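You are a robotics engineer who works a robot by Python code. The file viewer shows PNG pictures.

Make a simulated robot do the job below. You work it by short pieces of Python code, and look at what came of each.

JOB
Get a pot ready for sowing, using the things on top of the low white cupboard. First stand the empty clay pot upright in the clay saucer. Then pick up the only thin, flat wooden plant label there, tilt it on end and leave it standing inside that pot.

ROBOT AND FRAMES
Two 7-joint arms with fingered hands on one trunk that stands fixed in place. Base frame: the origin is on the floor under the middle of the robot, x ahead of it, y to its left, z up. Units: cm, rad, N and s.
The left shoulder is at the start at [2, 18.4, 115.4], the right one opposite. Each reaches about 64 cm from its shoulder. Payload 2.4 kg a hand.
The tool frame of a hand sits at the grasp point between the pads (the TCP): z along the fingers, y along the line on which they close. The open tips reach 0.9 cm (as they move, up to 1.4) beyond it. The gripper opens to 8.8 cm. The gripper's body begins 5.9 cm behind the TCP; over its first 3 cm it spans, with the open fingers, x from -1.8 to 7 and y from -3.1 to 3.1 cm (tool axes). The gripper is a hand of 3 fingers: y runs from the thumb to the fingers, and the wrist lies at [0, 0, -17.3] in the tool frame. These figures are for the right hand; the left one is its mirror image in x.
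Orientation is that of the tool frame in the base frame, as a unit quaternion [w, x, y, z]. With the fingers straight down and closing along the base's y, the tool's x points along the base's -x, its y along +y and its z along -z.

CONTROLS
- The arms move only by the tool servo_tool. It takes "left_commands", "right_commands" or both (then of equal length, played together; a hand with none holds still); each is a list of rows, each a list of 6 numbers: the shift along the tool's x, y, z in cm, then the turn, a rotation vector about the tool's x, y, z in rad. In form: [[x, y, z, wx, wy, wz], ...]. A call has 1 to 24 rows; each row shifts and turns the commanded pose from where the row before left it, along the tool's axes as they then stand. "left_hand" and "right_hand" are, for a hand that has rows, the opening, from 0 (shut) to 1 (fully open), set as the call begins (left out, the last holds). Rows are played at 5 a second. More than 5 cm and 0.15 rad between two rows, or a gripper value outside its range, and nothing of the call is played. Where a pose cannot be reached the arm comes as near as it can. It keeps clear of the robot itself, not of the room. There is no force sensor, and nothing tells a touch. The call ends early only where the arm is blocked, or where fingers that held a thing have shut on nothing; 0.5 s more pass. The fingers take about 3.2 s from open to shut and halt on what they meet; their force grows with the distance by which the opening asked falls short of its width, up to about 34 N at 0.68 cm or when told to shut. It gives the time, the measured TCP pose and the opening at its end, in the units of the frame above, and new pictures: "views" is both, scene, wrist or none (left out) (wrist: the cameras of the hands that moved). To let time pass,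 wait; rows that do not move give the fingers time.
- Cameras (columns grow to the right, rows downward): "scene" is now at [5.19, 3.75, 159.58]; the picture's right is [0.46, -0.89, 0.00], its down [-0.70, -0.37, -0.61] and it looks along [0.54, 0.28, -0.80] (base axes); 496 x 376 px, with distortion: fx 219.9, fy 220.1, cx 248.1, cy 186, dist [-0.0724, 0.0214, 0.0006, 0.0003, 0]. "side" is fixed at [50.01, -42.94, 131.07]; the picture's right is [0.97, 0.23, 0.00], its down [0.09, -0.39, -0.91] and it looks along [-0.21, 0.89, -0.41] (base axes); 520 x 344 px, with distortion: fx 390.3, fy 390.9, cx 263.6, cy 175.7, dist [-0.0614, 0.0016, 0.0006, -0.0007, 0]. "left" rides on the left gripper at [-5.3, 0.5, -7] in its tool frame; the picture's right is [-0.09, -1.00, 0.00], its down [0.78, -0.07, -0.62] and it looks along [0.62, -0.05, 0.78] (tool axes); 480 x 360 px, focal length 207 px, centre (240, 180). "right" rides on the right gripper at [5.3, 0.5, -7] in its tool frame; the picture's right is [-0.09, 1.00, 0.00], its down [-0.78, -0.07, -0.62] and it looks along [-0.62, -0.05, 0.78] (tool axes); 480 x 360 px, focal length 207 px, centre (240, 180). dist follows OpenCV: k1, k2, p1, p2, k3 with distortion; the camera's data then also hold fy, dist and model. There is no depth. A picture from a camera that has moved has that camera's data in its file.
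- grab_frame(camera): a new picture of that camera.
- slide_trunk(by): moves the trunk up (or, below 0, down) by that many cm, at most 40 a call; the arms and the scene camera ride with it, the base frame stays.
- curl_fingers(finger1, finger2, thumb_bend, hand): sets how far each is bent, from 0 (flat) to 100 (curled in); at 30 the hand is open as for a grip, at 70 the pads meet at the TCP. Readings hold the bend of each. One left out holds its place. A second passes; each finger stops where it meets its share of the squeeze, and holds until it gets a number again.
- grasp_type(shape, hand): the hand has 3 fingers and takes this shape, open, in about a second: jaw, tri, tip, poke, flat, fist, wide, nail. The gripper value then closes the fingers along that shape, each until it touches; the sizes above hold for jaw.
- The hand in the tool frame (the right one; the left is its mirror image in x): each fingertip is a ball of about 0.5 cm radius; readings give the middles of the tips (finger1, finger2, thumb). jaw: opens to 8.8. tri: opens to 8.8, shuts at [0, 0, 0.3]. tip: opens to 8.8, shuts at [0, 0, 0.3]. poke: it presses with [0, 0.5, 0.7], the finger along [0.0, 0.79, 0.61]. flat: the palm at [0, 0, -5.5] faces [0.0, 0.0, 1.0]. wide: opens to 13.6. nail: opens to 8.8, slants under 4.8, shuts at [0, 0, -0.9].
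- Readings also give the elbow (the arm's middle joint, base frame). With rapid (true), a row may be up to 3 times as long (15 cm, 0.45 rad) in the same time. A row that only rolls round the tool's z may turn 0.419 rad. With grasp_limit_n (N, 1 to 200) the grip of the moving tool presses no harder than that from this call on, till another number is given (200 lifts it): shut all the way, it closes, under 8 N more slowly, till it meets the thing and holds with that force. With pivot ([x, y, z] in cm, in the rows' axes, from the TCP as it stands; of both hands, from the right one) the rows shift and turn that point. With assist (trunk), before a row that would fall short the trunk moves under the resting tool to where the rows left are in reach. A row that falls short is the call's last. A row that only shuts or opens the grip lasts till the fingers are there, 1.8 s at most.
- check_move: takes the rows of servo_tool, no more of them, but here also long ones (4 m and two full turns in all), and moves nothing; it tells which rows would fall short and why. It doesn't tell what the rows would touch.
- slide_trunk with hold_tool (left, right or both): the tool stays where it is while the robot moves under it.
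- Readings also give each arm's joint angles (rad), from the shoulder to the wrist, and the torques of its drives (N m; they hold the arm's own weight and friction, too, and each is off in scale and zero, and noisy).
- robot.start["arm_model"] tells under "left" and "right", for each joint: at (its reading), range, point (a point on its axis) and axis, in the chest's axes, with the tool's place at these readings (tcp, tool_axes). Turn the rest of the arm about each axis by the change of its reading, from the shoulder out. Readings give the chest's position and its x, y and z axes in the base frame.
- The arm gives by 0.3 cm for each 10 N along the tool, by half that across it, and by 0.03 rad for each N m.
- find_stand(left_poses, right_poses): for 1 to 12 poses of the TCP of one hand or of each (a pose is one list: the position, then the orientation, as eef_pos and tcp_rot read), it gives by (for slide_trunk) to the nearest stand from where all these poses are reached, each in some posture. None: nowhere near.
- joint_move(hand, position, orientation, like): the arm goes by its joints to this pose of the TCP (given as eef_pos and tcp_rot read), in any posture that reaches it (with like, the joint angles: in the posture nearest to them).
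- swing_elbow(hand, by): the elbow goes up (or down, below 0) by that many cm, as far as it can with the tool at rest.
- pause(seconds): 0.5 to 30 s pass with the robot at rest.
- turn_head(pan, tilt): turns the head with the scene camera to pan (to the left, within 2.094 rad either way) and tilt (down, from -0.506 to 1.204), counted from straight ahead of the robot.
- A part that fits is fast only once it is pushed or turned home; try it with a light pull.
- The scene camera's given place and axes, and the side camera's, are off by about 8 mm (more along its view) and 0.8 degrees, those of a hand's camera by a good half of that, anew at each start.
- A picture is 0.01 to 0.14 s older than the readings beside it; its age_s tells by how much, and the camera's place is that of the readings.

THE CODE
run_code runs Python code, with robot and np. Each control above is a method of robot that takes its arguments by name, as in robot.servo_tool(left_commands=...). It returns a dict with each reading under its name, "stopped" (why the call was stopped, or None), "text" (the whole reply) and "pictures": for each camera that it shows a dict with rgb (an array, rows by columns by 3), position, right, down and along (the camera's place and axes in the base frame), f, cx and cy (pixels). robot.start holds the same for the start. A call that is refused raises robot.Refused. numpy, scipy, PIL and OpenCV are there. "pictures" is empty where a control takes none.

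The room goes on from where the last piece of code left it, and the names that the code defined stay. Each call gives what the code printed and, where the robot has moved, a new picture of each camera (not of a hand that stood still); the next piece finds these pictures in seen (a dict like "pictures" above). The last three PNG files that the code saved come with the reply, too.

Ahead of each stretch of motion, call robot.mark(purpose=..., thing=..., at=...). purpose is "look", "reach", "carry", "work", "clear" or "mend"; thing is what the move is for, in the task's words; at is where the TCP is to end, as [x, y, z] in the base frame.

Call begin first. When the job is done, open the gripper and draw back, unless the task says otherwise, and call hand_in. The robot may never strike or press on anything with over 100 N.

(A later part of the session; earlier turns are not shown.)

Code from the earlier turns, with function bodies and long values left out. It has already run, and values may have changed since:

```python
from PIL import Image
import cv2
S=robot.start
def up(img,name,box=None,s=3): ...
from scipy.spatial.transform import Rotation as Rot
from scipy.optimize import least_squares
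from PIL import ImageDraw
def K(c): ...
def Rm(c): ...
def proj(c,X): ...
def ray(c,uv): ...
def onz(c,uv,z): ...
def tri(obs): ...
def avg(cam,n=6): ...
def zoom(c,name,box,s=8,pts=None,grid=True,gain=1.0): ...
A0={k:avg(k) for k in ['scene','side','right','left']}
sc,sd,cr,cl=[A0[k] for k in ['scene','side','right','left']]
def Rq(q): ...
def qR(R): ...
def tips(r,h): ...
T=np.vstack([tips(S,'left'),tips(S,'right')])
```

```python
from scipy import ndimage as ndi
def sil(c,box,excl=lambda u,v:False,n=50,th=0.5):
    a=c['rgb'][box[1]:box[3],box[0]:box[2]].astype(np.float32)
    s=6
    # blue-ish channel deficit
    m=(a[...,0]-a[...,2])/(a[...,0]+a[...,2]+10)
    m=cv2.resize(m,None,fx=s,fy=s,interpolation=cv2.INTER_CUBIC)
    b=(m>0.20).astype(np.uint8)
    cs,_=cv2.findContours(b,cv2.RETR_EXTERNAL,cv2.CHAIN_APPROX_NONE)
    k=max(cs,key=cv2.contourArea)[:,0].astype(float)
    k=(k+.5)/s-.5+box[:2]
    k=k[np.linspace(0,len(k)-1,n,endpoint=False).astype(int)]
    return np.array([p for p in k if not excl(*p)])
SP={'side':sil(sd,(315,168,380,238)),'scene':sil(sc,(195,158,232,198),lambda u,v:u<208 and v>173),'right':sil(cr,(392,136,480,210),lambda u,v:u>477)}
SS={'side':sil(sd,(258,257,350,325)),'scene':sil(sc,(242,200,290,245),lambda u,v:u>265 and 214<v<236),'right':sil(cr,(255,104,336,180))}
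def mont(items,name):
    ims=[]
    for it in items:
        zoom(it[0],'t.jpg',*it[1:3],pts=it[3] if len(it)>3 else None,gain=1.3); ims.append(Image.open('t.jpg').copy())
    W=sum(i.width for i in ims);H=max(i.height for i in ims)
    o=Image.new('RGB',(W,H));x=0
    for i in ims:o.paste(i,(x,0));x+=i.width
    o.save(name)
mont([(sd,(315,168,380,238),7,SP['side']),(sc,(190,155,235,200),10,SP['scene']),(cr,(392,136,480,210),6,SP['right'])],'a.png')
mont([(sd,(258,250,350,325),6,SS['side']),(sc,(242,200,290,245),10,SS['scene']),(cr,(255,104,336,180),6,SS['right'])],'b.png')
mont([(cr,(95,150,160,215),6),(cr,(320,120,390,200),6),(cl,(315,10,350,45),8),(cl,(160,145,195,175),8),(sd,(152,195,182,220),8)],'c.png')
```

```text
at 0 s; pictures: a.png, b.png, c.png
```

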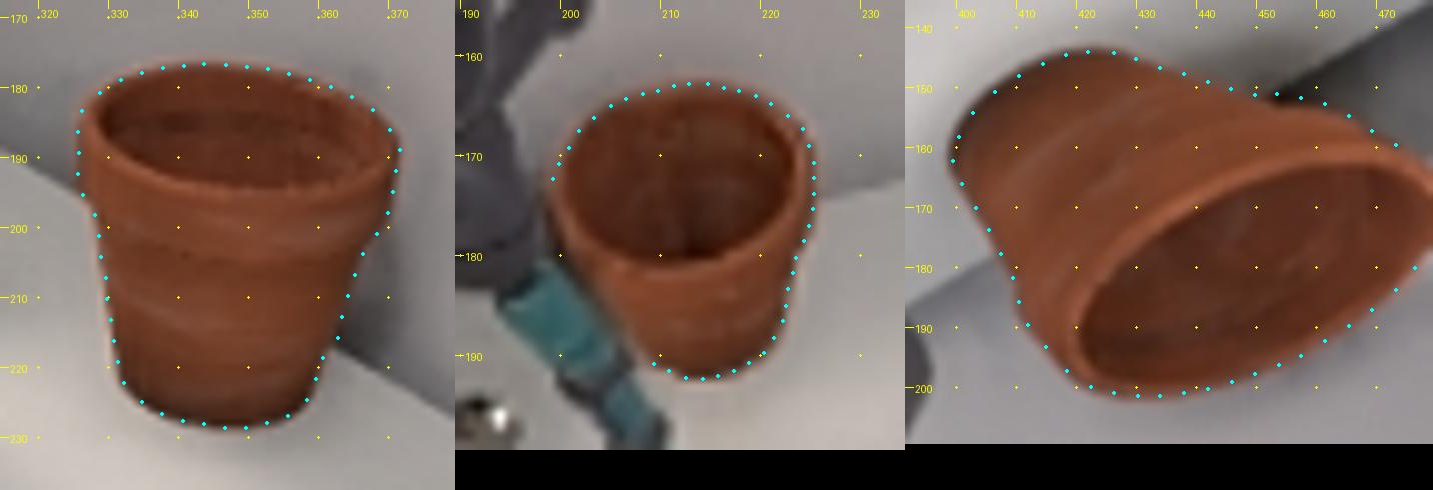

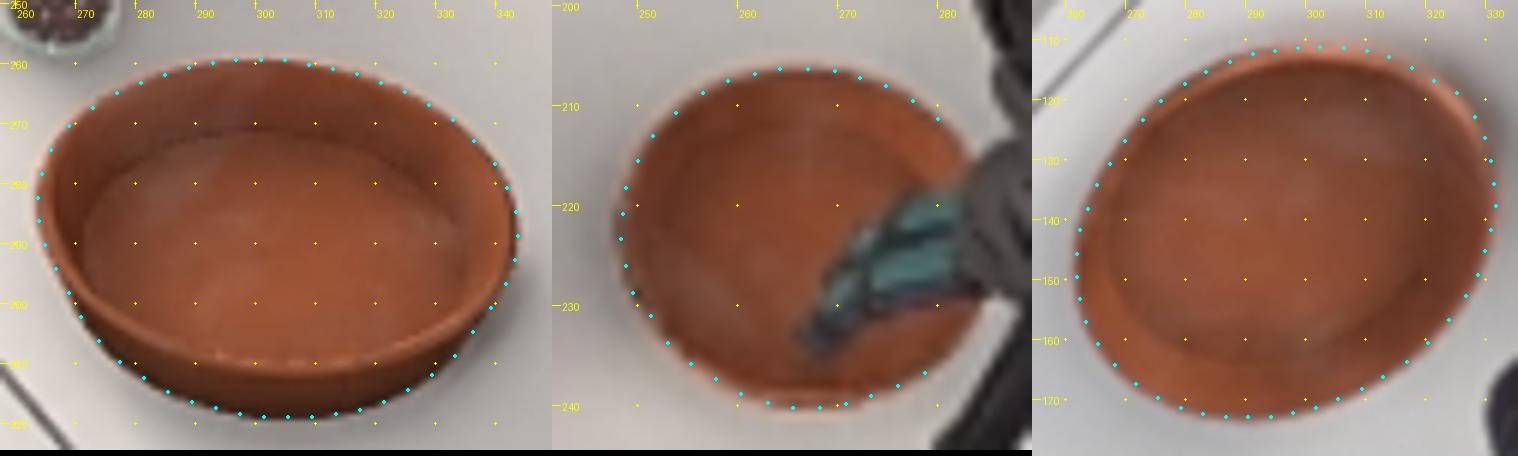

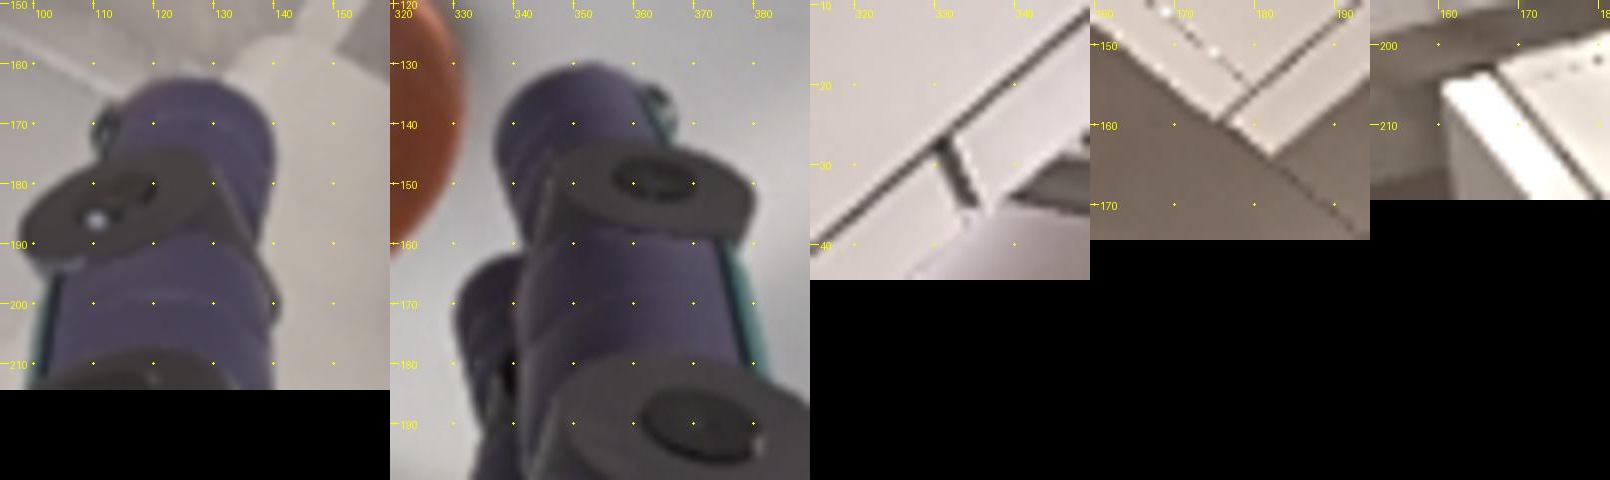

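```python
CN=['scene','side','right','left']
def corr(c,d):
    c=dict(c); R=Rm(c); c['position']=c['position']+d[:3]@R
    R2=Rot.from_rotvec(d[3:]).as_matrix().T@R
    c['right'],c['down'],c['along']=R2; return c
def rays(c,uv):
    d=np.array(c.get('dist',np.zeros(5)),float)
    p=cv2.undistortPoints(np.array(uv,float)[:,None],K(c),d)[:,0]
    r=np.c_[p,np.ones(len(p))]@Rm(c); return r/np.linalg.norm(r,axis=1)[:,None]
def circ(x,y,z,r,n=90):
    t=np.linspace(0,2*np.pi,n,endpoint=False); return np.c_[x+r*np.cos(t),y+r*np.sin(t),np.full(n,z)]
from scipy.spatial import ConvexHull
def hull_d(c,X,uv):
    E=ConvexHull(proj(c,X)).equations
    return (np.array(uv)@E[:,:2].T+E[:,2]).max(1)
def line_d(c,A,B,uv):
    n=np.cross(A-c['position'],B-c['position']);n/=np.linalg.norm(n)
    return rays(c,uv)@n*c['f']
def labpts(g):
    a=np.array([np.cos(g['la']),np.sin(g['la']),0]); b=np.array([a[1],-a[0],0]) # a: toward tip, b: toward the wall
    o=np.array([g['lx'],g['ly'],g['lz']]); w=g['lw']/2
    return dict(f=o-b*w,b=o+b*w,tip=o+a*g['ll'],sf=o+a*g['ls']-b*w,sb=o+a*g['ls']+b*w)
G0=dict(zt=80.5,px=50.7,py=44,ph=10,pR=5.5,pR2=5.3,pc=2,pr1=4.8,pr0=3.5,sx=44,sy=15.7,sh=2.5,sR=7.5,sr=6,
        gx=30.6,gy=15.4,kx=5,ky=45,lx=33,ly=30,lz=90,la=2.35,lw=1.7,ll=12,ls=11)
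GN=list(G0)
def potm(g,x,y,z):
    return [np.vstack([circ(x,y,z+g['ph'],g['pR']),circ(x,y,z+g['ph']-g['pc'],g['pR2'])]),np.vstack([circ(x,y,z+g['ph']-g['pc'],g['pr1']),circ(x,y,z,g['pr0'])])]
def saum(g): return np.vstack([circ(g['sx'],g['sy'],g['zt']+g['sh'],g['sR']),circ(g['sx'],g['sy'],g['zt'],g['sr'])])
def base_res(D,g):
    C={k:corr(A0[k],D[k]) for k in CN}; R={}
    for k in CN:
        s=np.array([.5,.5,.8,.009,.009,.009])*(1 if k in('scene','side') else .6); R['pr'+k]=D[k]/s
    def pt(n,k,X,uv,s=.6): R[n+k]=((proj(C[k],X)-np.array(uv))/s).ravel()
    pt('tips','side',T,[(238.5,84.8),(231.7,84.0),(219.3,94.7),(184.2,125.0),(193.7,125.7),(158,147.6)],.8)
    pt('tips','scene',T[[2,3,5]],[(210.3,202.2),(268.2,233.0),(311.6,250)],.8)
    pt('tips','left',T[:3],[(122.5,144),(132,175),(365,176)],3)
    pt('tips','right',T[3:],[(352.5,145),(343,175),(126.5,176)],3)
    gp=[g['gx'],g['gy'],g['zt']]; kp=[g['kx'],g['ky'],g['zt']]
    for k,uv in dict(side=(234.2,284.2),right=(300.3,72.4),scene=(251.3,255.6),left=(330.5,27)).items(): pt('gap',k,gp,uv)
    for k,uv in dict(side=(166.3,203),left=(175.3,159.5)).items(): pt('cor',k,kp,uv)
    gp=np.array(gp);kp=np.array(kp)
    R['er']=line_d(C['right'],gp,kp,[(230,148.3),(331.5,40),(358,10.5)])/.6
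    R['es']=line_d(C['scene'],gp,kp,[(199,269),(324,231.7)])/.6
    R['ed']=line_d(C['side'],gp,kp,[(268.7,324)])/.6
    L=labpts(g)
    for k,uv in dict(side=(258.3,210.0),right=(409.7,88.8),scene=(217.7,223.8),left=(248.7,4.5)).items(): pt('lf',k,L['f'],uv,.8)
    for k,uv in dict(side=(264.5,207.5),right=(415.3,95.8),scene=(216.5,220)).items(): pt('lb',k,L['b'],uv,.8)
    for k,uv in dict(side=(235,188.7),left=(180.5,69.3)).items(): pt('lt',k,L['tip'],uv,.8)
    pt('ls','left',[L['sf'],L['sb']],[(192,66.7),(181.7,56.3)],.8)
    R['lel']=line_d(C['left'],L['b'],L['sb'],[(230,1)])/.7
    R['ler']=np.r_[line_d(C['right'],L['f'],L['sf'],[(479,34)]),line_d(C['right'],L['b'],L['sb'],[(479,46)])]/.7
    for k in SP:
        m=potm(g,g['px'],g['py'],g['zt'])
        R['pot'+k]=np.minimum(hull_d(C[k],m[0],SP[k]),hull_d(C[k],m[1],SP[k]))/1.2
        R['sau'+k]=hull_d(C[k],saum(g),SS[k])/1.2
    return R
def unpack(x): return {k:x[6*i:6*i+6] for i,k in enumerate(CN)},dict(zip(GN,x[24:]))
x0=np.r_[np.zeros(24),[G0[k] for k in GN]]
o=least_squares(lambda x:np.concatenate(list(base_res(*unpack(x)).values())),x0,x_scale='jac')
D,g=unpack(o.x); sdv=np.sqrt(np.diag(np.linalg.inv(o.jac.T@o.jac)))
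np.set_printoptions(precision=3,suppress=True,linewidth=150)
print(D)
for i,k in enumerate(GN): print(k,round(g[k],2),round(sdv[24+i],2))
for k,v in base_res(D,g).items(): print(k,np.round(v,1) if len(v)<13 else np.sqrt((v**2).mean()))
X0=o.x.copy()
```

```text
{'scene': array([-0.013, -0.211, -0.077, -0.004,  0.001, -0.004]), 'side': array([ 0.583,  0.179,  0.472, -0.005,  0.006,  0.006]), 'right': array([ 0.147,  0.129, -0.093, -0.005,  0.007,  0.004]), 'left': array([-0.394,  0.03 ,  0.346, -0.005,  0.001,  0.003])}
zt 79.83 0.27
px 51.67 0.18
py 44.96 0.27
ph 9.83 0.15
pR 5.47 0.1
pR2 5.39 0.12
pc 2.43 0.37
pr1 5.12 0.14
pr0 3.31 0.11
sx 44.8 0.15
sy 15.76 0.13
sh 2.68 0.13
sR 7.39 0.06
sr 6.33 0.1
gx 31.21 0.12
gy 15.92 0.12
kx 3.0 0.28
ky 44.28 0.27
lx 33.26 0.1
ly 30.66 0.14
lz 89.06 0.21
la 2.37 0.01
lw 1.72 0.08
ll 11.85 0.15
ls 10.39 0.12
prscene [-0.  -0.4 -0.1 -0.4  0.1 -0.5]
prside [ 1.2  0.4  0.6 -0.5  0.7  0.6]
prright [ 0.5  0.4 -0.2 -0.9  1.3  0.7]
prleft [-1.3  0.1  0.7 -0.9  0.1  0.6]
tipsside [ 0.  -0.4 -0.9  0.2 -0.3 -0.2  0.4 -0.   0.4  0.2  0.1 -0.5]
tipsscene [-0.3 -0.   0.3 -0.2 -0.5 -0.6]
tipsleft [-0.3 -0.7 -0.1  0.2 -0.4  0.1]
tipsright [-0.4 -0.  -0.2 -0.5 -0.2 -0.2]
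gapside [ 0.5 -0.3]
gapright [0.4 0.4]
gapscene [-0.6 -1.6]
gapleft [0.4 0.5]
corside [-0.2 -0.2]
corleft [ 0.1 -0.2]
er [ 0.2  0.4 -0.5]
es [1.4 0.6]
ed [0.1]
lfside [-0.3 -0.4]
lfright [ 0.2 -0.6]
lfscene [0.4 0.3]
lfleft [-0.5 -0.2]
lbside [0.2 0.1]
lbright [-0.6  0.2]
lbscene [ 0.6 -0.1]
ltside [ 0.2 -0. ]
ltleft [-0.1  0. ]
lsleft [-0.3  0.3  0.7  0.1]
lel [-0.3]
ler [ 0.1 -0.6]
potside 0.24189113441175833
sauside 0.24819799502065742
potscene 0.17604038961047933
sauscene 0.1436036597179501
potright 0.31387006149145846
sauright 0.2697369907794772
at 0 s; pictures: none, as the robot has not moved
```

```python
C={k:corr(A0[k],D[k]) for k in CN}
sc,sd,cr,cl=[C[k] for k in CN]
zt=g['zt']
nw=np.array([1,1,0])/2**.5; tw=np.array([-1,1,0])/2**.5
def W(p): return np.round(p,1),'n',round(p@nw,1),'t',round(p@tw,1)
print('back edge',W(onz(sd,(286,172),zt)),W(onz(sd,(389,232.5),zt)),W(onz(sc,(240,171.5),zt)))
b,e=tri([(sd,(318,77)),(sc,(139,131))]);print('bracket bottom',W(b),e)
def onn(c,uv,n):
    r=ray(c,uv); return c['position']+r*(n-c['position']@nw)/(r@nw)
p=onn(sd,(320,4),b@nw);print('shelf under',W(p))
for uv in [(47,127),(367,76)]: print('shelf front',W(onz(sc,uv,p[2])))
print('jar',W(onz(cl,(209.7,34.5),88.8)),W(onz(cl,(189,33),88.8)))
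print('small jar',tri([(sd,(267.5,237)),(sc,(229.5,227.3)),(cr,(367.8,98))]))
print('green',tri([(sd,(230,163.5)),(cl,(115,88))]))
print('jug rim',tri([(sd,(440,290)),(cr,(251,250))]),'handle',tri([(sd,(372,272)),(cr,(267,220))]))
Rr=Rq(S['right_tcp_rot']);pr=np.array(S['right_eef_pos'])
def intool(c,uv,x,R,p):
    o=(c['position']-p)@R; r=ray(c,uv)@R; return o+r*(x-o[0])/r[0]
for uv,x in [((363.3,149.7),1.45),((371.2,190.3),1.55),((335,320),1.2),((114.5,182.5),.7),((113,226),.8)]: print(intool(cr,uv,x,Rr,pr))
zoom(sd,'a.png',(100,0,280,160),s=7,gain=1.6)
zoom(sc,'b.png',(0,0,496,376),s=3,gain=1.2,grid=False)
```

```text
back edge (array([31.7, 72.4, 79.8]), 'n', np.float64(73.6), 't', np.float64(28.7)) (array([62.2, 41.9, 79.8]), 'n', np.float64(73.7), 't', np.float64(-14.4)) (array([64.8, 39.2, 79.8]), 'n', np.float64(73.5), 't', np.float64(-18.2))
bracket bottom (array([ 41.1,  65. , 111.8]), 'n', np.float64(75.0), 't', np.float64(16.9)) [array([-0.3,  0.4]), array([ 0. , -0.3])]
shelf under (array([ 40.7,  65.4, 130.4]), 'n', np.float64(75.0), 't', np.float64(17.4))
shelf front (array([ 18.7,  61.6, 130.4]), 'n', np.float64(56.8), 't', np.float64(30.4))
shelf front (array([ 76.1,   2.3, 130.4]), 'n', np.float64(55.4), 't', np.float64(-52.1))
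jar (array([29.2, 34.8, 88.8]), 'n', np.float64(45.3), 't', np.float64(3.9)) (array([29.2, 37.5, 88.8]), 'n', np.float64(47.1), 't', np.float64(5.9))
small jar (array([35.391, 27.202, 84.162]), [array([-0.1,  0.2]), array([0.2, 0.2]), array([0.7, 0.3])])
green (array([21.664, 47.373, 91.886]), [array([2.5, 0.4]), array([2.1, 5. ])])
jug rim (array([65.166,  4.5  , 93.969]), [array([ 0., -0.]), array([-0., -0.])]) handle (array([56.028,  8.328, 92.824]), [array([ 0.4, -0.4]), array([-0.2, -0.4])])
[ 1.45   4.478 -1.178]
[ 1.55   3.685 -3.259]
[ 1.2    1.869 -5.967]
[ 0.7   -4.595 -0.999]
[ 0.8   -3.506 -3.259]
at 0 s; pictures: a.png, b.png
```

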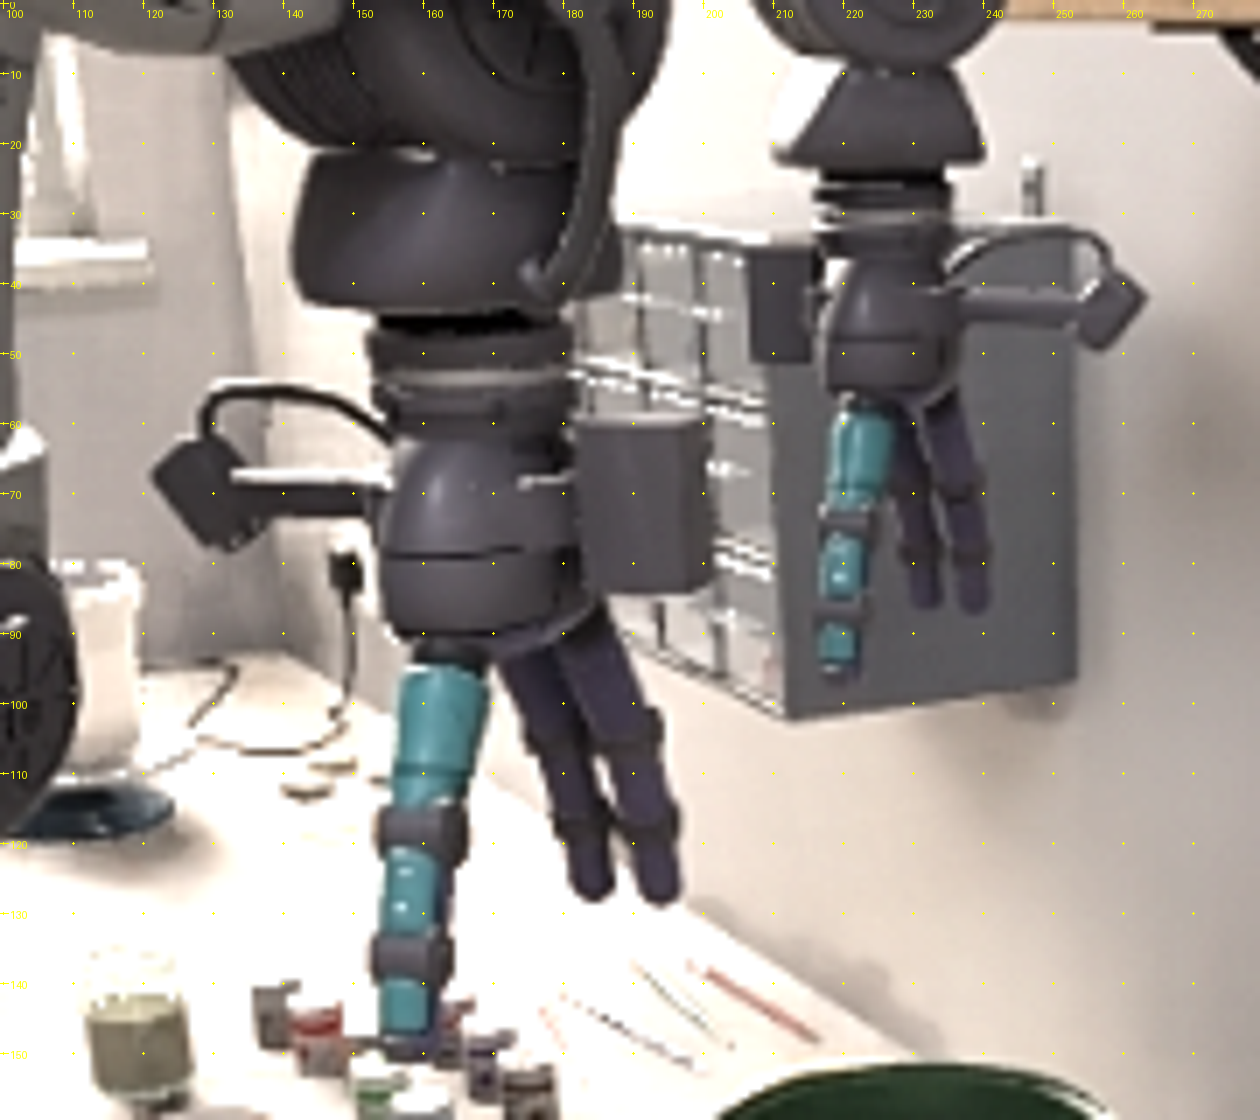

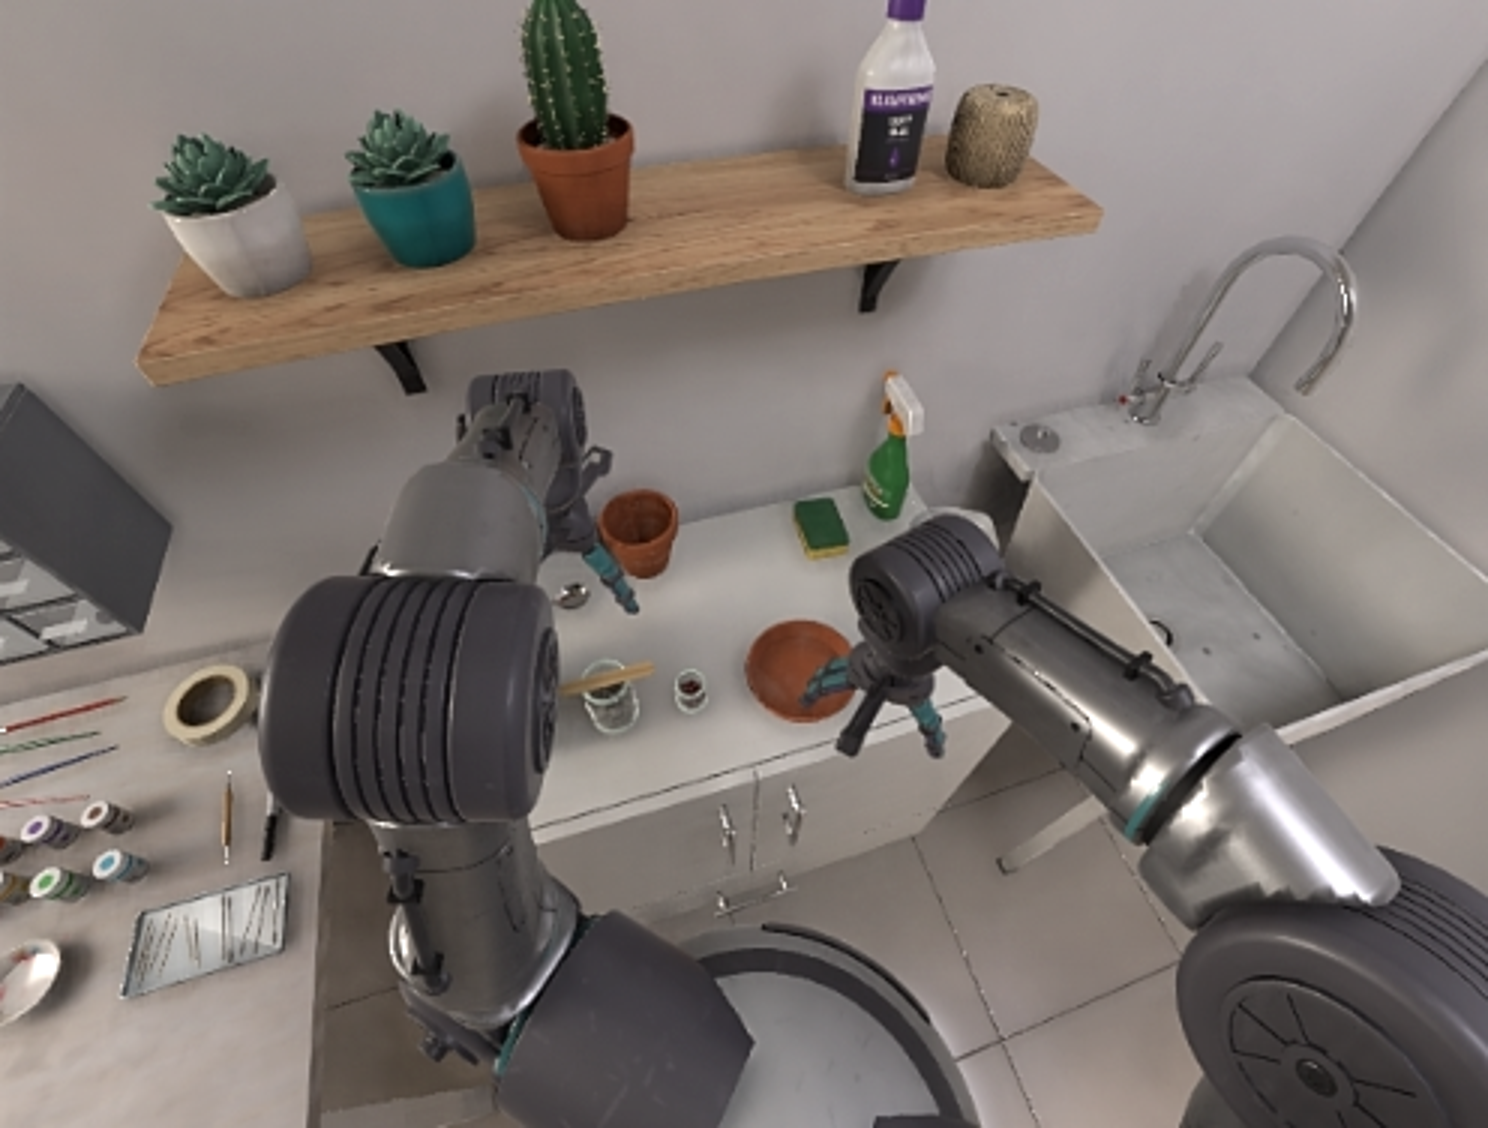

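```python
from scipy.interpolate import CubicSpline, PchipInterpolator
from scipy.spatial.transform import Slerp
Z=np.array([0,0,1.])
def hv(a): a=np.radians(a); return np.array([np.cos(a),np.sin(a),0])
def Rpot(az,tilt):
    t=np.radians(tilt); z=hv(az)*np.sin(t)-Z*np.cos(t); y=hv(az)*np.cos(t)+Z*np.sin(t)
    return np.c_[np.cross(y,z),y,z]
def Rlab(az,pitch):
    # az: horizontal direction of the camera side; pitch: angle of tool z below the horizontal toward az (90 = straight down)
    t=np.radians(pitch); z=hv(az)*np.cos(t)-Z*np.sin(t); y=hv(az+90)
    return np.c_[np.cross(y,z),y,z]
last=S
def pose(r=None):
    r=r or last; return np.array(r['left_eef_pos'],float),Rq(r['left_tcp_rot'])
def rows_from(poses,p,R):
    rows=[]
    for q,Q in poses:
        rows.append([float(v) for v in np.r_[(q-p)@R,Rot.from_matrix(R.T@Q).as_rotvec()]]); p,R=q,Q
    return rows
def bez(P,s):
    P=[np.array(p,float) for p in P]
    while len(P)>1: P=[a*(1-s)+b*s for a,b in zip(P,P[1:])]
    return P[0]
def ease(s): return .35*s+.65*(3*s*s-2*s**3)
def path(P,R0,R1,n,r0=0,r1=1):
    sl=Slerp([0,1],Rot.from_matrix([R0,R1])); out=[]
    for i in range(1,n+1):
        s=i/n; out.append((bez(P,ease(s)),sl(min(1,ease(np.clip((s-r0)/(r1-r0),0,1)))).as_matrix()))
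    return out
def mx(rows):
    a=np.array(rows); return np.linalg.norm(a[:,:3],axis=1).max(),np.linalg.norm(a[:,3:],axis=1).max()
def show(r):
    for k in ['stopped','time_s','left_eef_pos','left_tcp_rot','left_width','left_bend','left_fingertips','left_joint angles','left_joint torques','left_elbow','chest position']: print(k,r[k])
AZ=28; TILT=27
Rg=Rpot(AZ,TILT); potc=np.array([g['px'],g['py'],zt])
pg=potc-hv(AZ)*4.45+Z*(g['ph']-4.0)-Rg[:,2]*0.4
Rs=Rpot(-22,TILT); ps=np.array([g['sx'],g['sy'],zt+.6])-hv(-22)*4.45+Z*(g['ph']-4.0)-Rs[:,2]*0.4
pl=np.array([g['lx'],g['ly'],g['lz']])+hv(136)*1.3
poses=[(pg,Rg),(pg+Z*8,Rg),(ps,Rs),(pl,Rlab(-44,100)),(np.array([g['sx'],g['sy'],91.3])+hv(-44)*3.6,Rlab(-44,25))]
print(pg,ps,pl)
print(robot.find_stand(left_poses=[[*map(float,p),*map(float,qR(R))] for p,R in poses])['text'])
p,R=pose()
print(robot.check_move(left_commands=rows_from([poses[1],poses[0]],p,R))['text'])
print(robot.check_move(left_commands=rows_from([(a+Z*7,b) for a,b in [poses[1],poses[0],poses[1],poses[2],(ps+Z*9,Rs),poses[3],(pl+Z*12,Rlab(-44,70)),poses[4]]],p,R))['text'])
```

```text
[47.581 42.789 86.021] [40.503 17.499 86.621] [32.328 31.559 89.062]
by: None
every row is in reach
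left fingertips at the last pose, as now bent (base frame): [[51.9, 44.2, 88.0], [51.1, 45.6, 88.0], [43.7, 40.7, 83.5]]
every row is in reach
left fingertips at the last pose, as now bent (base frame): [[51.2, 16.4, 99.0], [50.7, 16.8, 97.5], [44.1, 9.5, 98.3]]
at 0 s; pictures: scene, side
```

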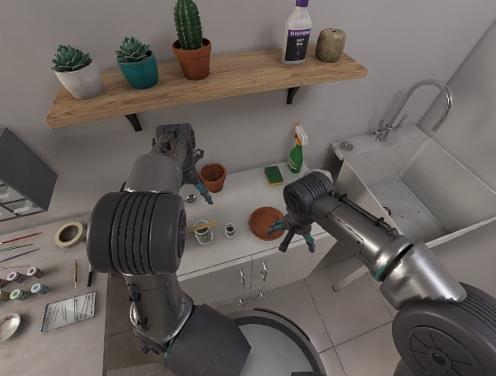

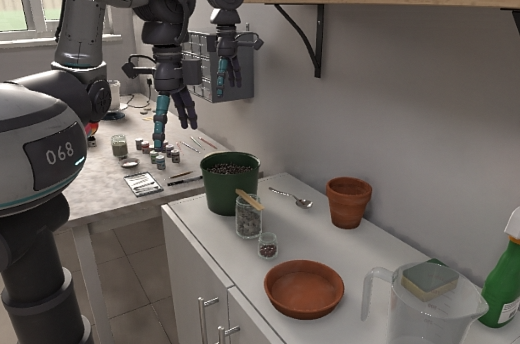

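```python
for a,b in poses: print(np.round(a,1),robot.find_stand(left_poses=[[*map(float,a),*map(float,qR(b))]])['text'], np.linalg.norm(a-17.3*b[:,2]-[2,18.4,115.5]))
r=robot.check_move(left_commands=rows_from([(a,b) for a,b in [poses[1],poses[0],poses[1],poses[2],(ps+Z*9,Rs),poses[3],(pl+Z*12,Rlab(-44,70)),poses[4]]],p,R)); print(r)
for dd in [1,2,3,4]:
    print(dd,robot.check_move(left_commands=rows_from([poses[1],(pg+hv(28)*dd,Rg)],p,R))['text'])
```

```text
[47.6 42.8 86. ] by: None 46.04226036707088
[47.6 42.8 94. ] by: None 44.25893898879572
[40.5 17.5 86.6] by: 0.0 34.0622573296826
[32.3 31.6 89.1] by: 0.0 35.58845061248866
[47.4 13.3 91.3] by: -10.0 38.493567040886255
{'stopped': None, 'text': 'every row is in reach\nleft fingertips at the last pose, as now bent (base frame): [[51.2, 16.3, 92.0], [50.7, 16.8, 90.5], [44.1, 9.5, 91.3]]', 'every row is in reach': '', 'left fingertips at the last pose, as now bent (base frame)': [[51.2, 16.3, 92.0], [50.7, 16.8, 90.5], [44.1, 9.5, 91.3]], 'pictures': {}}
1 left hand would fall short: row 2 (row 2: the arm is stretched; short by 1.1 cm and 0.0 rad; the last pose is in reach with the trunk moved by -5.0 cm; with assist the robot looks for a place from which the rows are in reach)
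left fingertips at the last pose, as now bent (base frame): [[52.7, 44.6, 88.0], [52.0, 46.1, 88.0], [44.6, 41.2, 83.5]]
2 left hand would fall short: row 2 (row 2: the arm is stretched; short by 3.0 cm and 0.0 rad; the last pose is in reach with the trunk moved by -10.0 cm; with assist the robot looks for a place from which the rows are in reach)
left fingertips at the last pose, as now bent (base frame): [[53.6, 45.1, 88.0], [52.9, 46.5, 88.0], [45.5, 41.7, 83.5]]
3 left hand would fall short: row 2 (row 2: the arm is stretched; short by 4.2 cm and 0.0 rad; no clear posture reaches the last pose from here; with assist the robot looks for a place from which the rows are in reach)
left fingertips at the last pose, as now bent (base frame): [[54.5, 45.6, 88.0], [53.8, 47.0, 88.0], [46.3, 42.1, 83.5]]
4 left hand would fall short: row 2 (row 2: the arm is stretched; short by 5.3 cm and 0.0 rad; no clear posture reaches the last pose from here; with assist the robot looks for a place from which the rows are in reach)
left fingertips at the last pose, as now bent (base frame): [[55.4, 46.1, 88.0], [54.6, 47.5, 88.0], [47.2, 42.6, 83.5]]
at 0 s; pictures: scene, side
```

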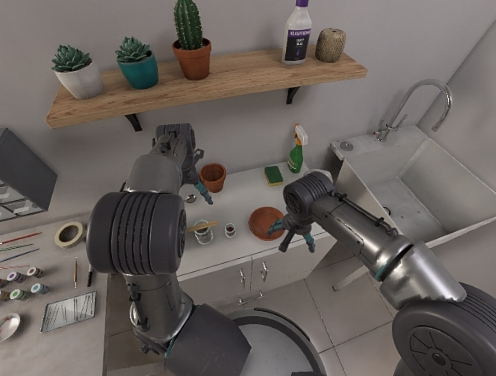

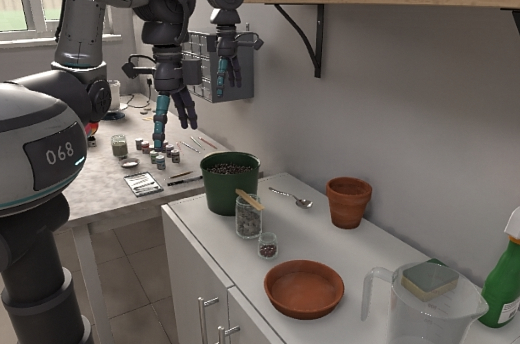

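```python
appr=Z*np.cos(np.radians(13))-hv(AZ)*np.sin(np.radians(13))
pre=pg+appr*8
robot.mark(purpose='reach',thing='empty clay pot',at=[float(v) for v in pg])
last=robot.slide_trunk(by=-8); show(last)
p,R=pose()
rows=rows_from(path([p,pre+appr*7,pre],R,Rg,14),p,R); print(mx(rows))
ck=robot.check_move(left_commands=rows); print(ck['text'])
if 'every row is in reach' in ck['text']:
    last=robot.servo_tool(left_commands=rows,left_hand=0.55); show(last); print(pre,qR(Rg))
```

```text
stopped None
time_s 1.5
left_eef_pos [26.61, 30.45, 107.41]
left_tcp_rot [0.0, 0.0, 1.0, 0.001]
left_width 8.79
left_bend [30.0, 30.0, 30.0]
left_fingertips [[-0.8, 4.89, 0.33], [0.83, 4.9, 0.33], [0.03, -5.05, 0.28]]
left_joint angles [2.948, -0.058, -0.562, 1.822, 0.162, -1.19, 0.965]
left_joint torques [4.72, -1.13, 0.08, -1.32, 0.09, 0.1, 0.01]
left_elbow [9.09, 18.69, 130.4]
chest position [0.13, -0.09, 107.37]
(np.float64(2.9285729897913546), np.float64(0.11018763122353281))
every row is in reach
left fingertips at the last pose, as now bent (base frame): [[50.4, 43.2, 95.7], [49.6, 44.6, 95.7], [42.2, 39.8, 91.2]]
stopped None
time_s 4.7
left_eef_pos [45.98, 41.79, 93.78]
left_tcp_rot [0.12, 0.501, 0.834, 0.198]
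left_width 4.86
left_bend [48.0, 48.0, 48.0]
left_fingertips [[-0.85, 2.84, 0.37], [0.78, 2.81, 0.41], [0.0, -3.1, 0.25]]
left_joint angles [2.197, 0.424, -0.248, 1.091, -0.056, -0.576, 0.033]
left_joint torques [9.87, -2.6, 0.76, -1.51, -0.07, 0.12, 0.03]
left_elbow [20.83, 28.92, 118.06]
chest position [0.13, -0.08, 107.37]
[45.992 41.944 93.816] [np.float64(0.12023325079702268), np.float64(0.5008075319020622), np.float64(0.8334836999512043), np.float64(0.20010173239778886)]
at 5 s; pictures: scene, right, left, side
```

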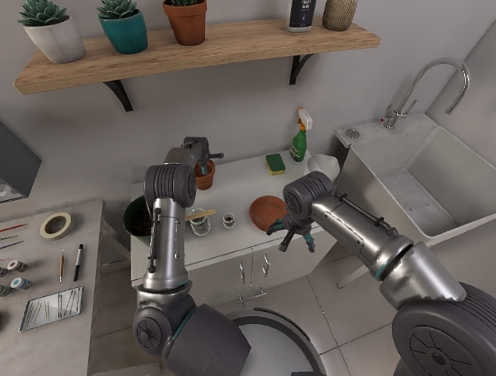

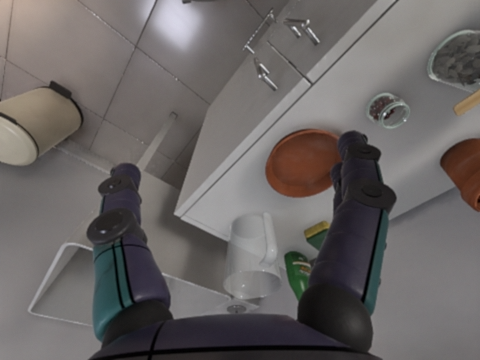

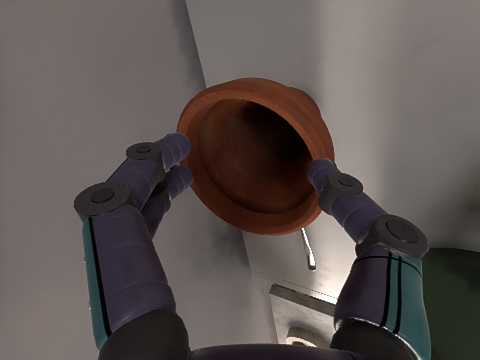

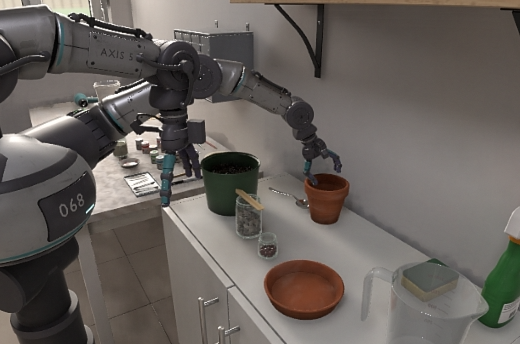

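```python
r1=last
A1={k:avg(k,4) for k in CN}
C1={k:corr(A1[k],D[k]) for k in CN}
m=np.vstack(potm(g,g['px'],g['py'],zt))[::3]
T1=tips(last,'left')
zoom(C1['side'],'a.png',(220,110,390,270),s=7,gain=1.3,pts=proj(C1['side'],np.vstack([m,T1])))
zoom(C1['left'],'b.png',(120,40,400,280),s=4,gain=1.8,pts=proj(C1['left'],np.vstack([T1])))
zoom(C1['scene'],'c.png',(110,120,340,260),s=6,gain=1.3,pts=proj(C1['scene'],np.vstack([m,saum(g)[::3],list(labpts(g).values())])))
```

```text
at 5 s; pictures: a.png, b.png, c.png
```

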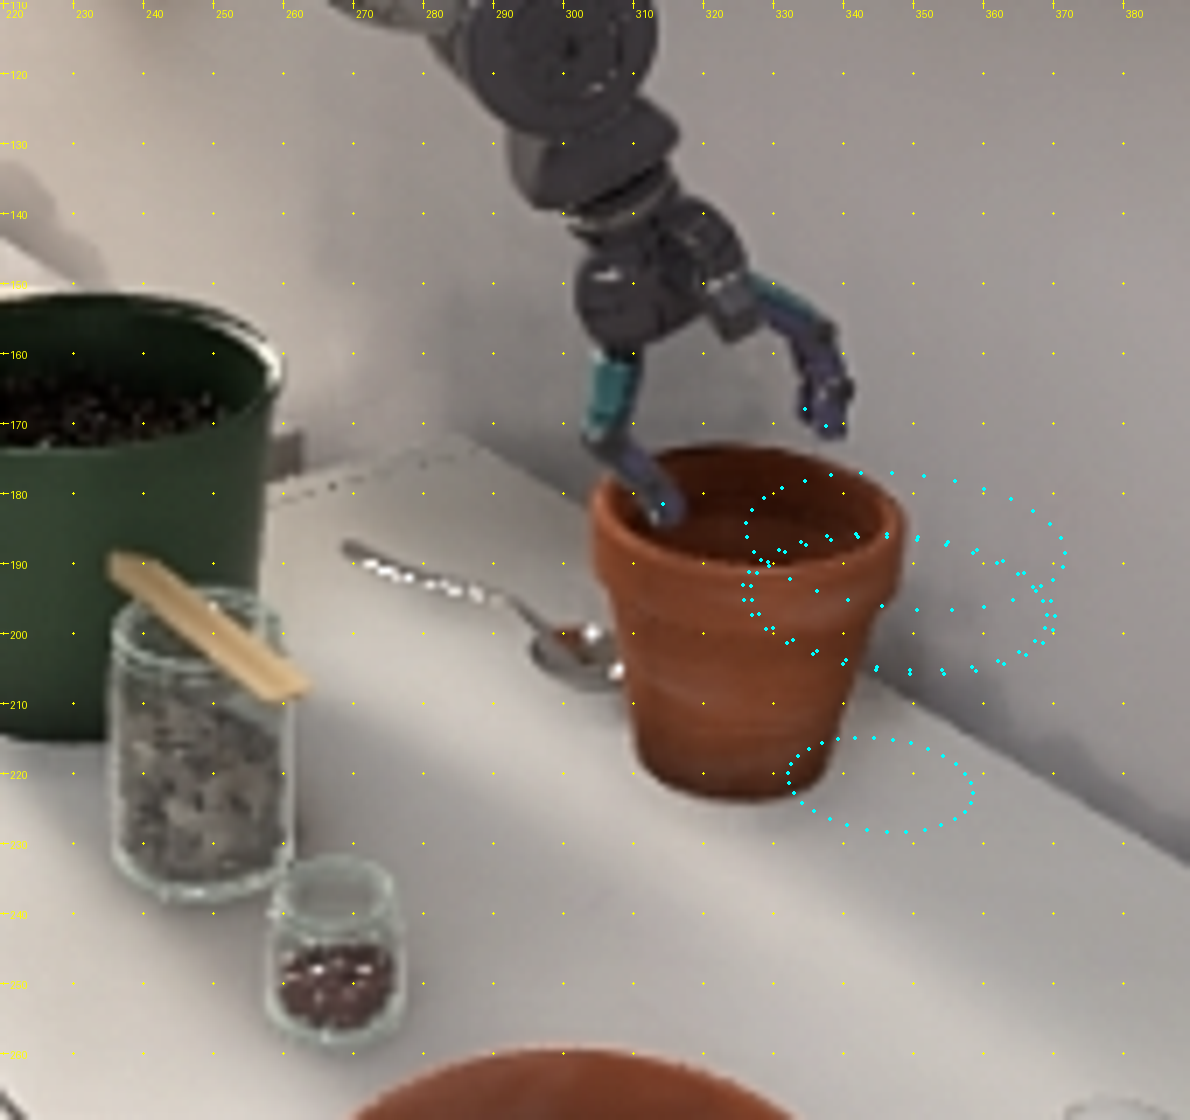

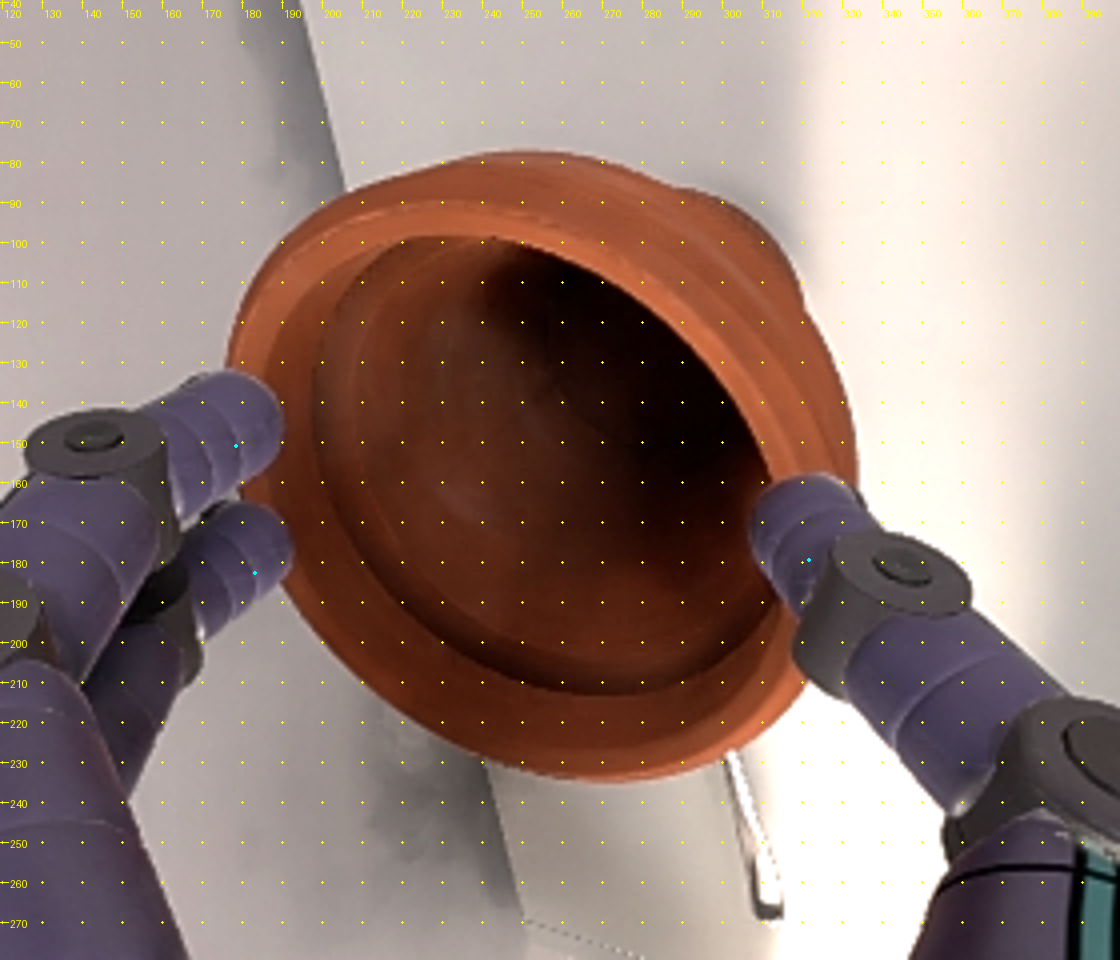

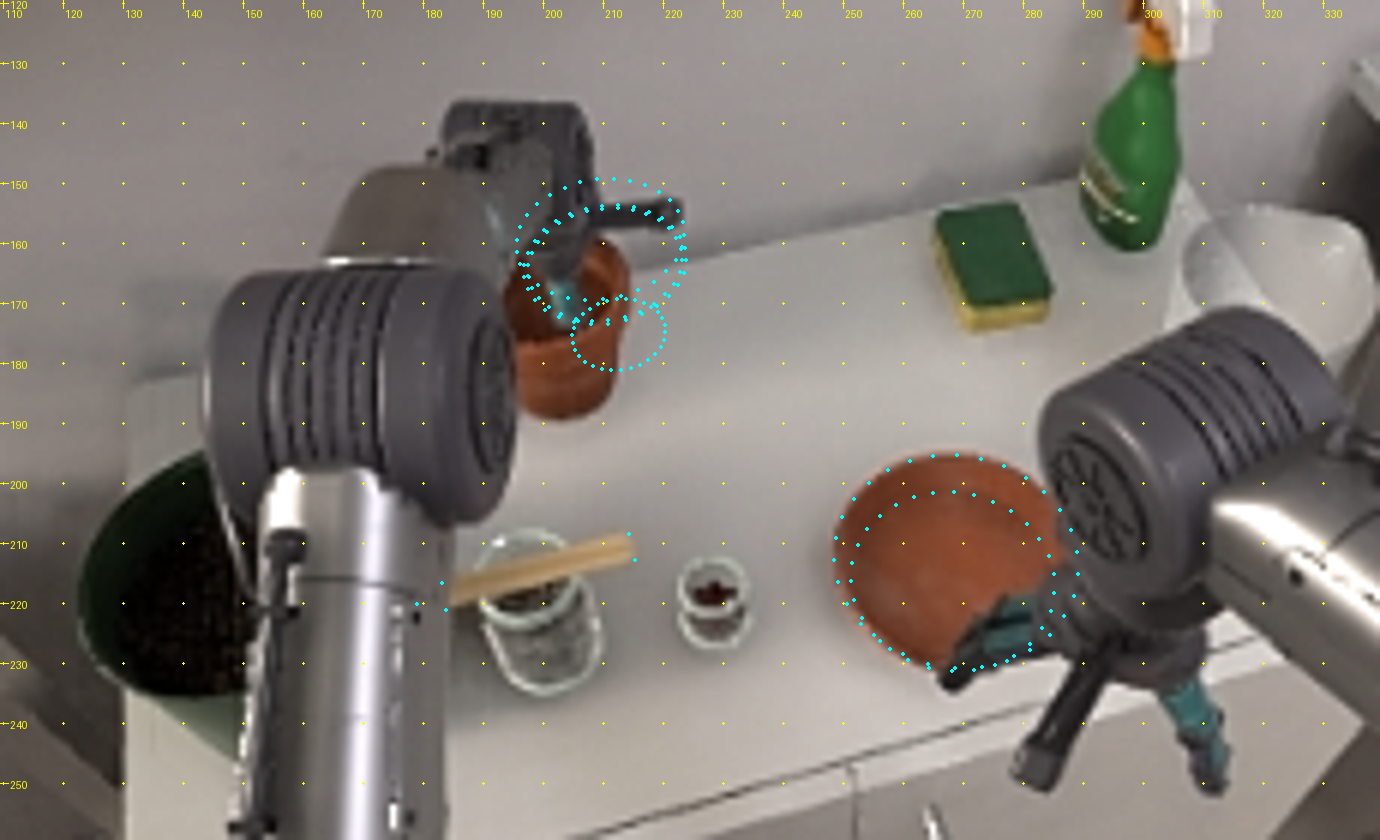

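```python
SP1={'side':sil(A1['side'],(298,168,356,230),lambda u,v:u<309 and 196<v<207),
     'left':sil(A1['left'],(165,65,345,245),lambda u,v:(u<196 and 128<v<192) or (u>302 and 154<v<214),n=70),
     'scene':sil(A1['scene'],(188,152,220,195),lambda u,v:not(v>186 or u>211))}
inner_top=[(232,98),(250,100),(270,107.7),(290,123.5),(300,135),(310,154),(210,102.5),(200,108),(190,120.5)]
inner_ledge=[(197.5,140),(199,155),(205,170),(220,189.5),(240,205),(260,212),(275,213),(290,210.5),(300,206),(310,197),(200,120),(208,106.5)]
def res1(x):
    D,g=unpack(x[:len(X0)]); e=x[len(X0):]
    R=base_res(D,g); C={k:corr(A1[k],D[k]) for k in CN}
    m=potm(g,e[0],e[1],g['zt'])
    for k in SP1: R['pot1'+k]=np.minimum(hull_d(C[k],m[0],SP1[k]),hull_d(C[k],m[1],SP1[k]))/(2 if k=='left' else 1.2)
    R['t1']=((proj(C['side'],T1[[0,2]])-[(338,170),(315,182.3)])/.8).ravel()
    R['t1l']=((proj(C['left'],T1)-[(176,146.5),(180.5,177),(320.5,172)])/4).ravel()
    R['it']=hull_d(C['left'],circ(e[0],e[1],g['zt']+g['ph'],e[2]),inner_top)/1.5
    R['il']=hull_d(C['left'],circ(e[0],e[1],g['zt']+g['ph']-e[4],e[3]),inner_ledge)/1.5
    return R
o1=least_squares(lambda x:np.concatenate(list(res1(x).values())),np.r_[X0,46,46,4.8,4.7,2.2],x_scale='jac')
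X1=o1.x; D,g=unpack(X1[:len(X0)]); e=X1[len(X0):]; zt=g['zt']
print(D,{k:round(float(v),2) for k,v in g.items()},e)
print(np.sqrt(np.diag(np.linalg.inv(o1.jac.T@o1.jac)))[24:])
for k,v in res1(X1).items(): print(k,round(np.sqrt((v**2).mean()),2),end='; ')
C1={k:corr(A1[k],D[k]) for k in CN}
zoom(C1['left'],'b.png',(120,40,400,280),s=4,gain=3,pts=proj(C1['left'],np.vstack([T1,*potm(g,e[0],e[1],zt)])))
R_,p_=Rq(r1['left_tcp_rot']),np.array(r1['left_eef_pos'])
print()
for uv,x in [((143,149),-1.45),((101,196),-1.55),((345,181.5),-.7),((403,231),-.8)]: print(intool(C1['left'],uv,x,R_,p_))
```

```text
{'scene': array([-0.044, -0.179,  0.212, -0.004,  0.003, -0.002]), 'side': array([ 0.417,  0.373,  0.868, -0.001,  0.008,  0.007]), 'right': array([ 0.166,  0.135, -0.089, -0.005,  0.006,  0.005]), 'left': array([-0.333,  0.107,  0.432, -0.003,  0.002,  0.006])} {'zt': 80.3, 'px': 51.52, 'py': 44.66, 'ph': 9.58, 'pR': 5.44, 'pR2': 5.34, 'pc': 2.21, 'pr1': 5.0, 'pr0': 3.36, 'sx': 44.64, 'sy': 15.67, 'sh': 2.56, 'sR': 7.33, 'sr': 6.35, 'gx': 31.15, 'gy': 15.84, 'kx': 3.31, 'ky': 43.98, 'lx': 33.21, 'ly': 30.47, 'lz': 89.36, 'la': 2.36, 'lw': 1.71, 'll': 11.76, 'ls': 10.32} [46.246 45.334  4.68   4.786  1.739]
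[0.152 0.091 0.168 0.114 0.053 0.072 0.227 0.112 0.074 0.097 0.103 0.12  0.045 0.094 0.087 0.1   0.201 0.213 0.077 0.108 0.135 0.008 0.08  0.135
 0.108 0.056 0.115 0.052 0.098 0.147]
prscene 0.32; prside 0.8; prright 0.79; prleft 0.82; tipsside 0.42; tipsscene 0.46; tipsleft 0.97; tipsright 0.37; gapside 0.58; gapright 0.46; gapscene 1.29; gapleft 0.82; corside 0.19; corleft 0.08; er 0.47; es 0.98; ed 0.04; lfside 0.42; lfright 0.53; lfscene 0.3; lfleft 0.32; lbside 0.17; lbright 0.34; lbscene 0.31; ltside 0.2; ltleft 0.09; lsleft 0.4; lel 0.29; ler 0.5; potside 0.29; sauside 0.24; potscene 0.2; sauscene 0.13; potright 0.37; sauright 0.28; pot1side 1.93; pot1left 0.33; pot1scene 0.36; t1 0.68; t1l 0.8; it 0.41; il 0.26; 
[-1.45   3.55  -0.744]
[-1.55   3.654 -3.066]
[-0.7   -3.413 -0.829]
[-0.8   -4.091 -3.043]
at 5 s; pictures: b.png
```

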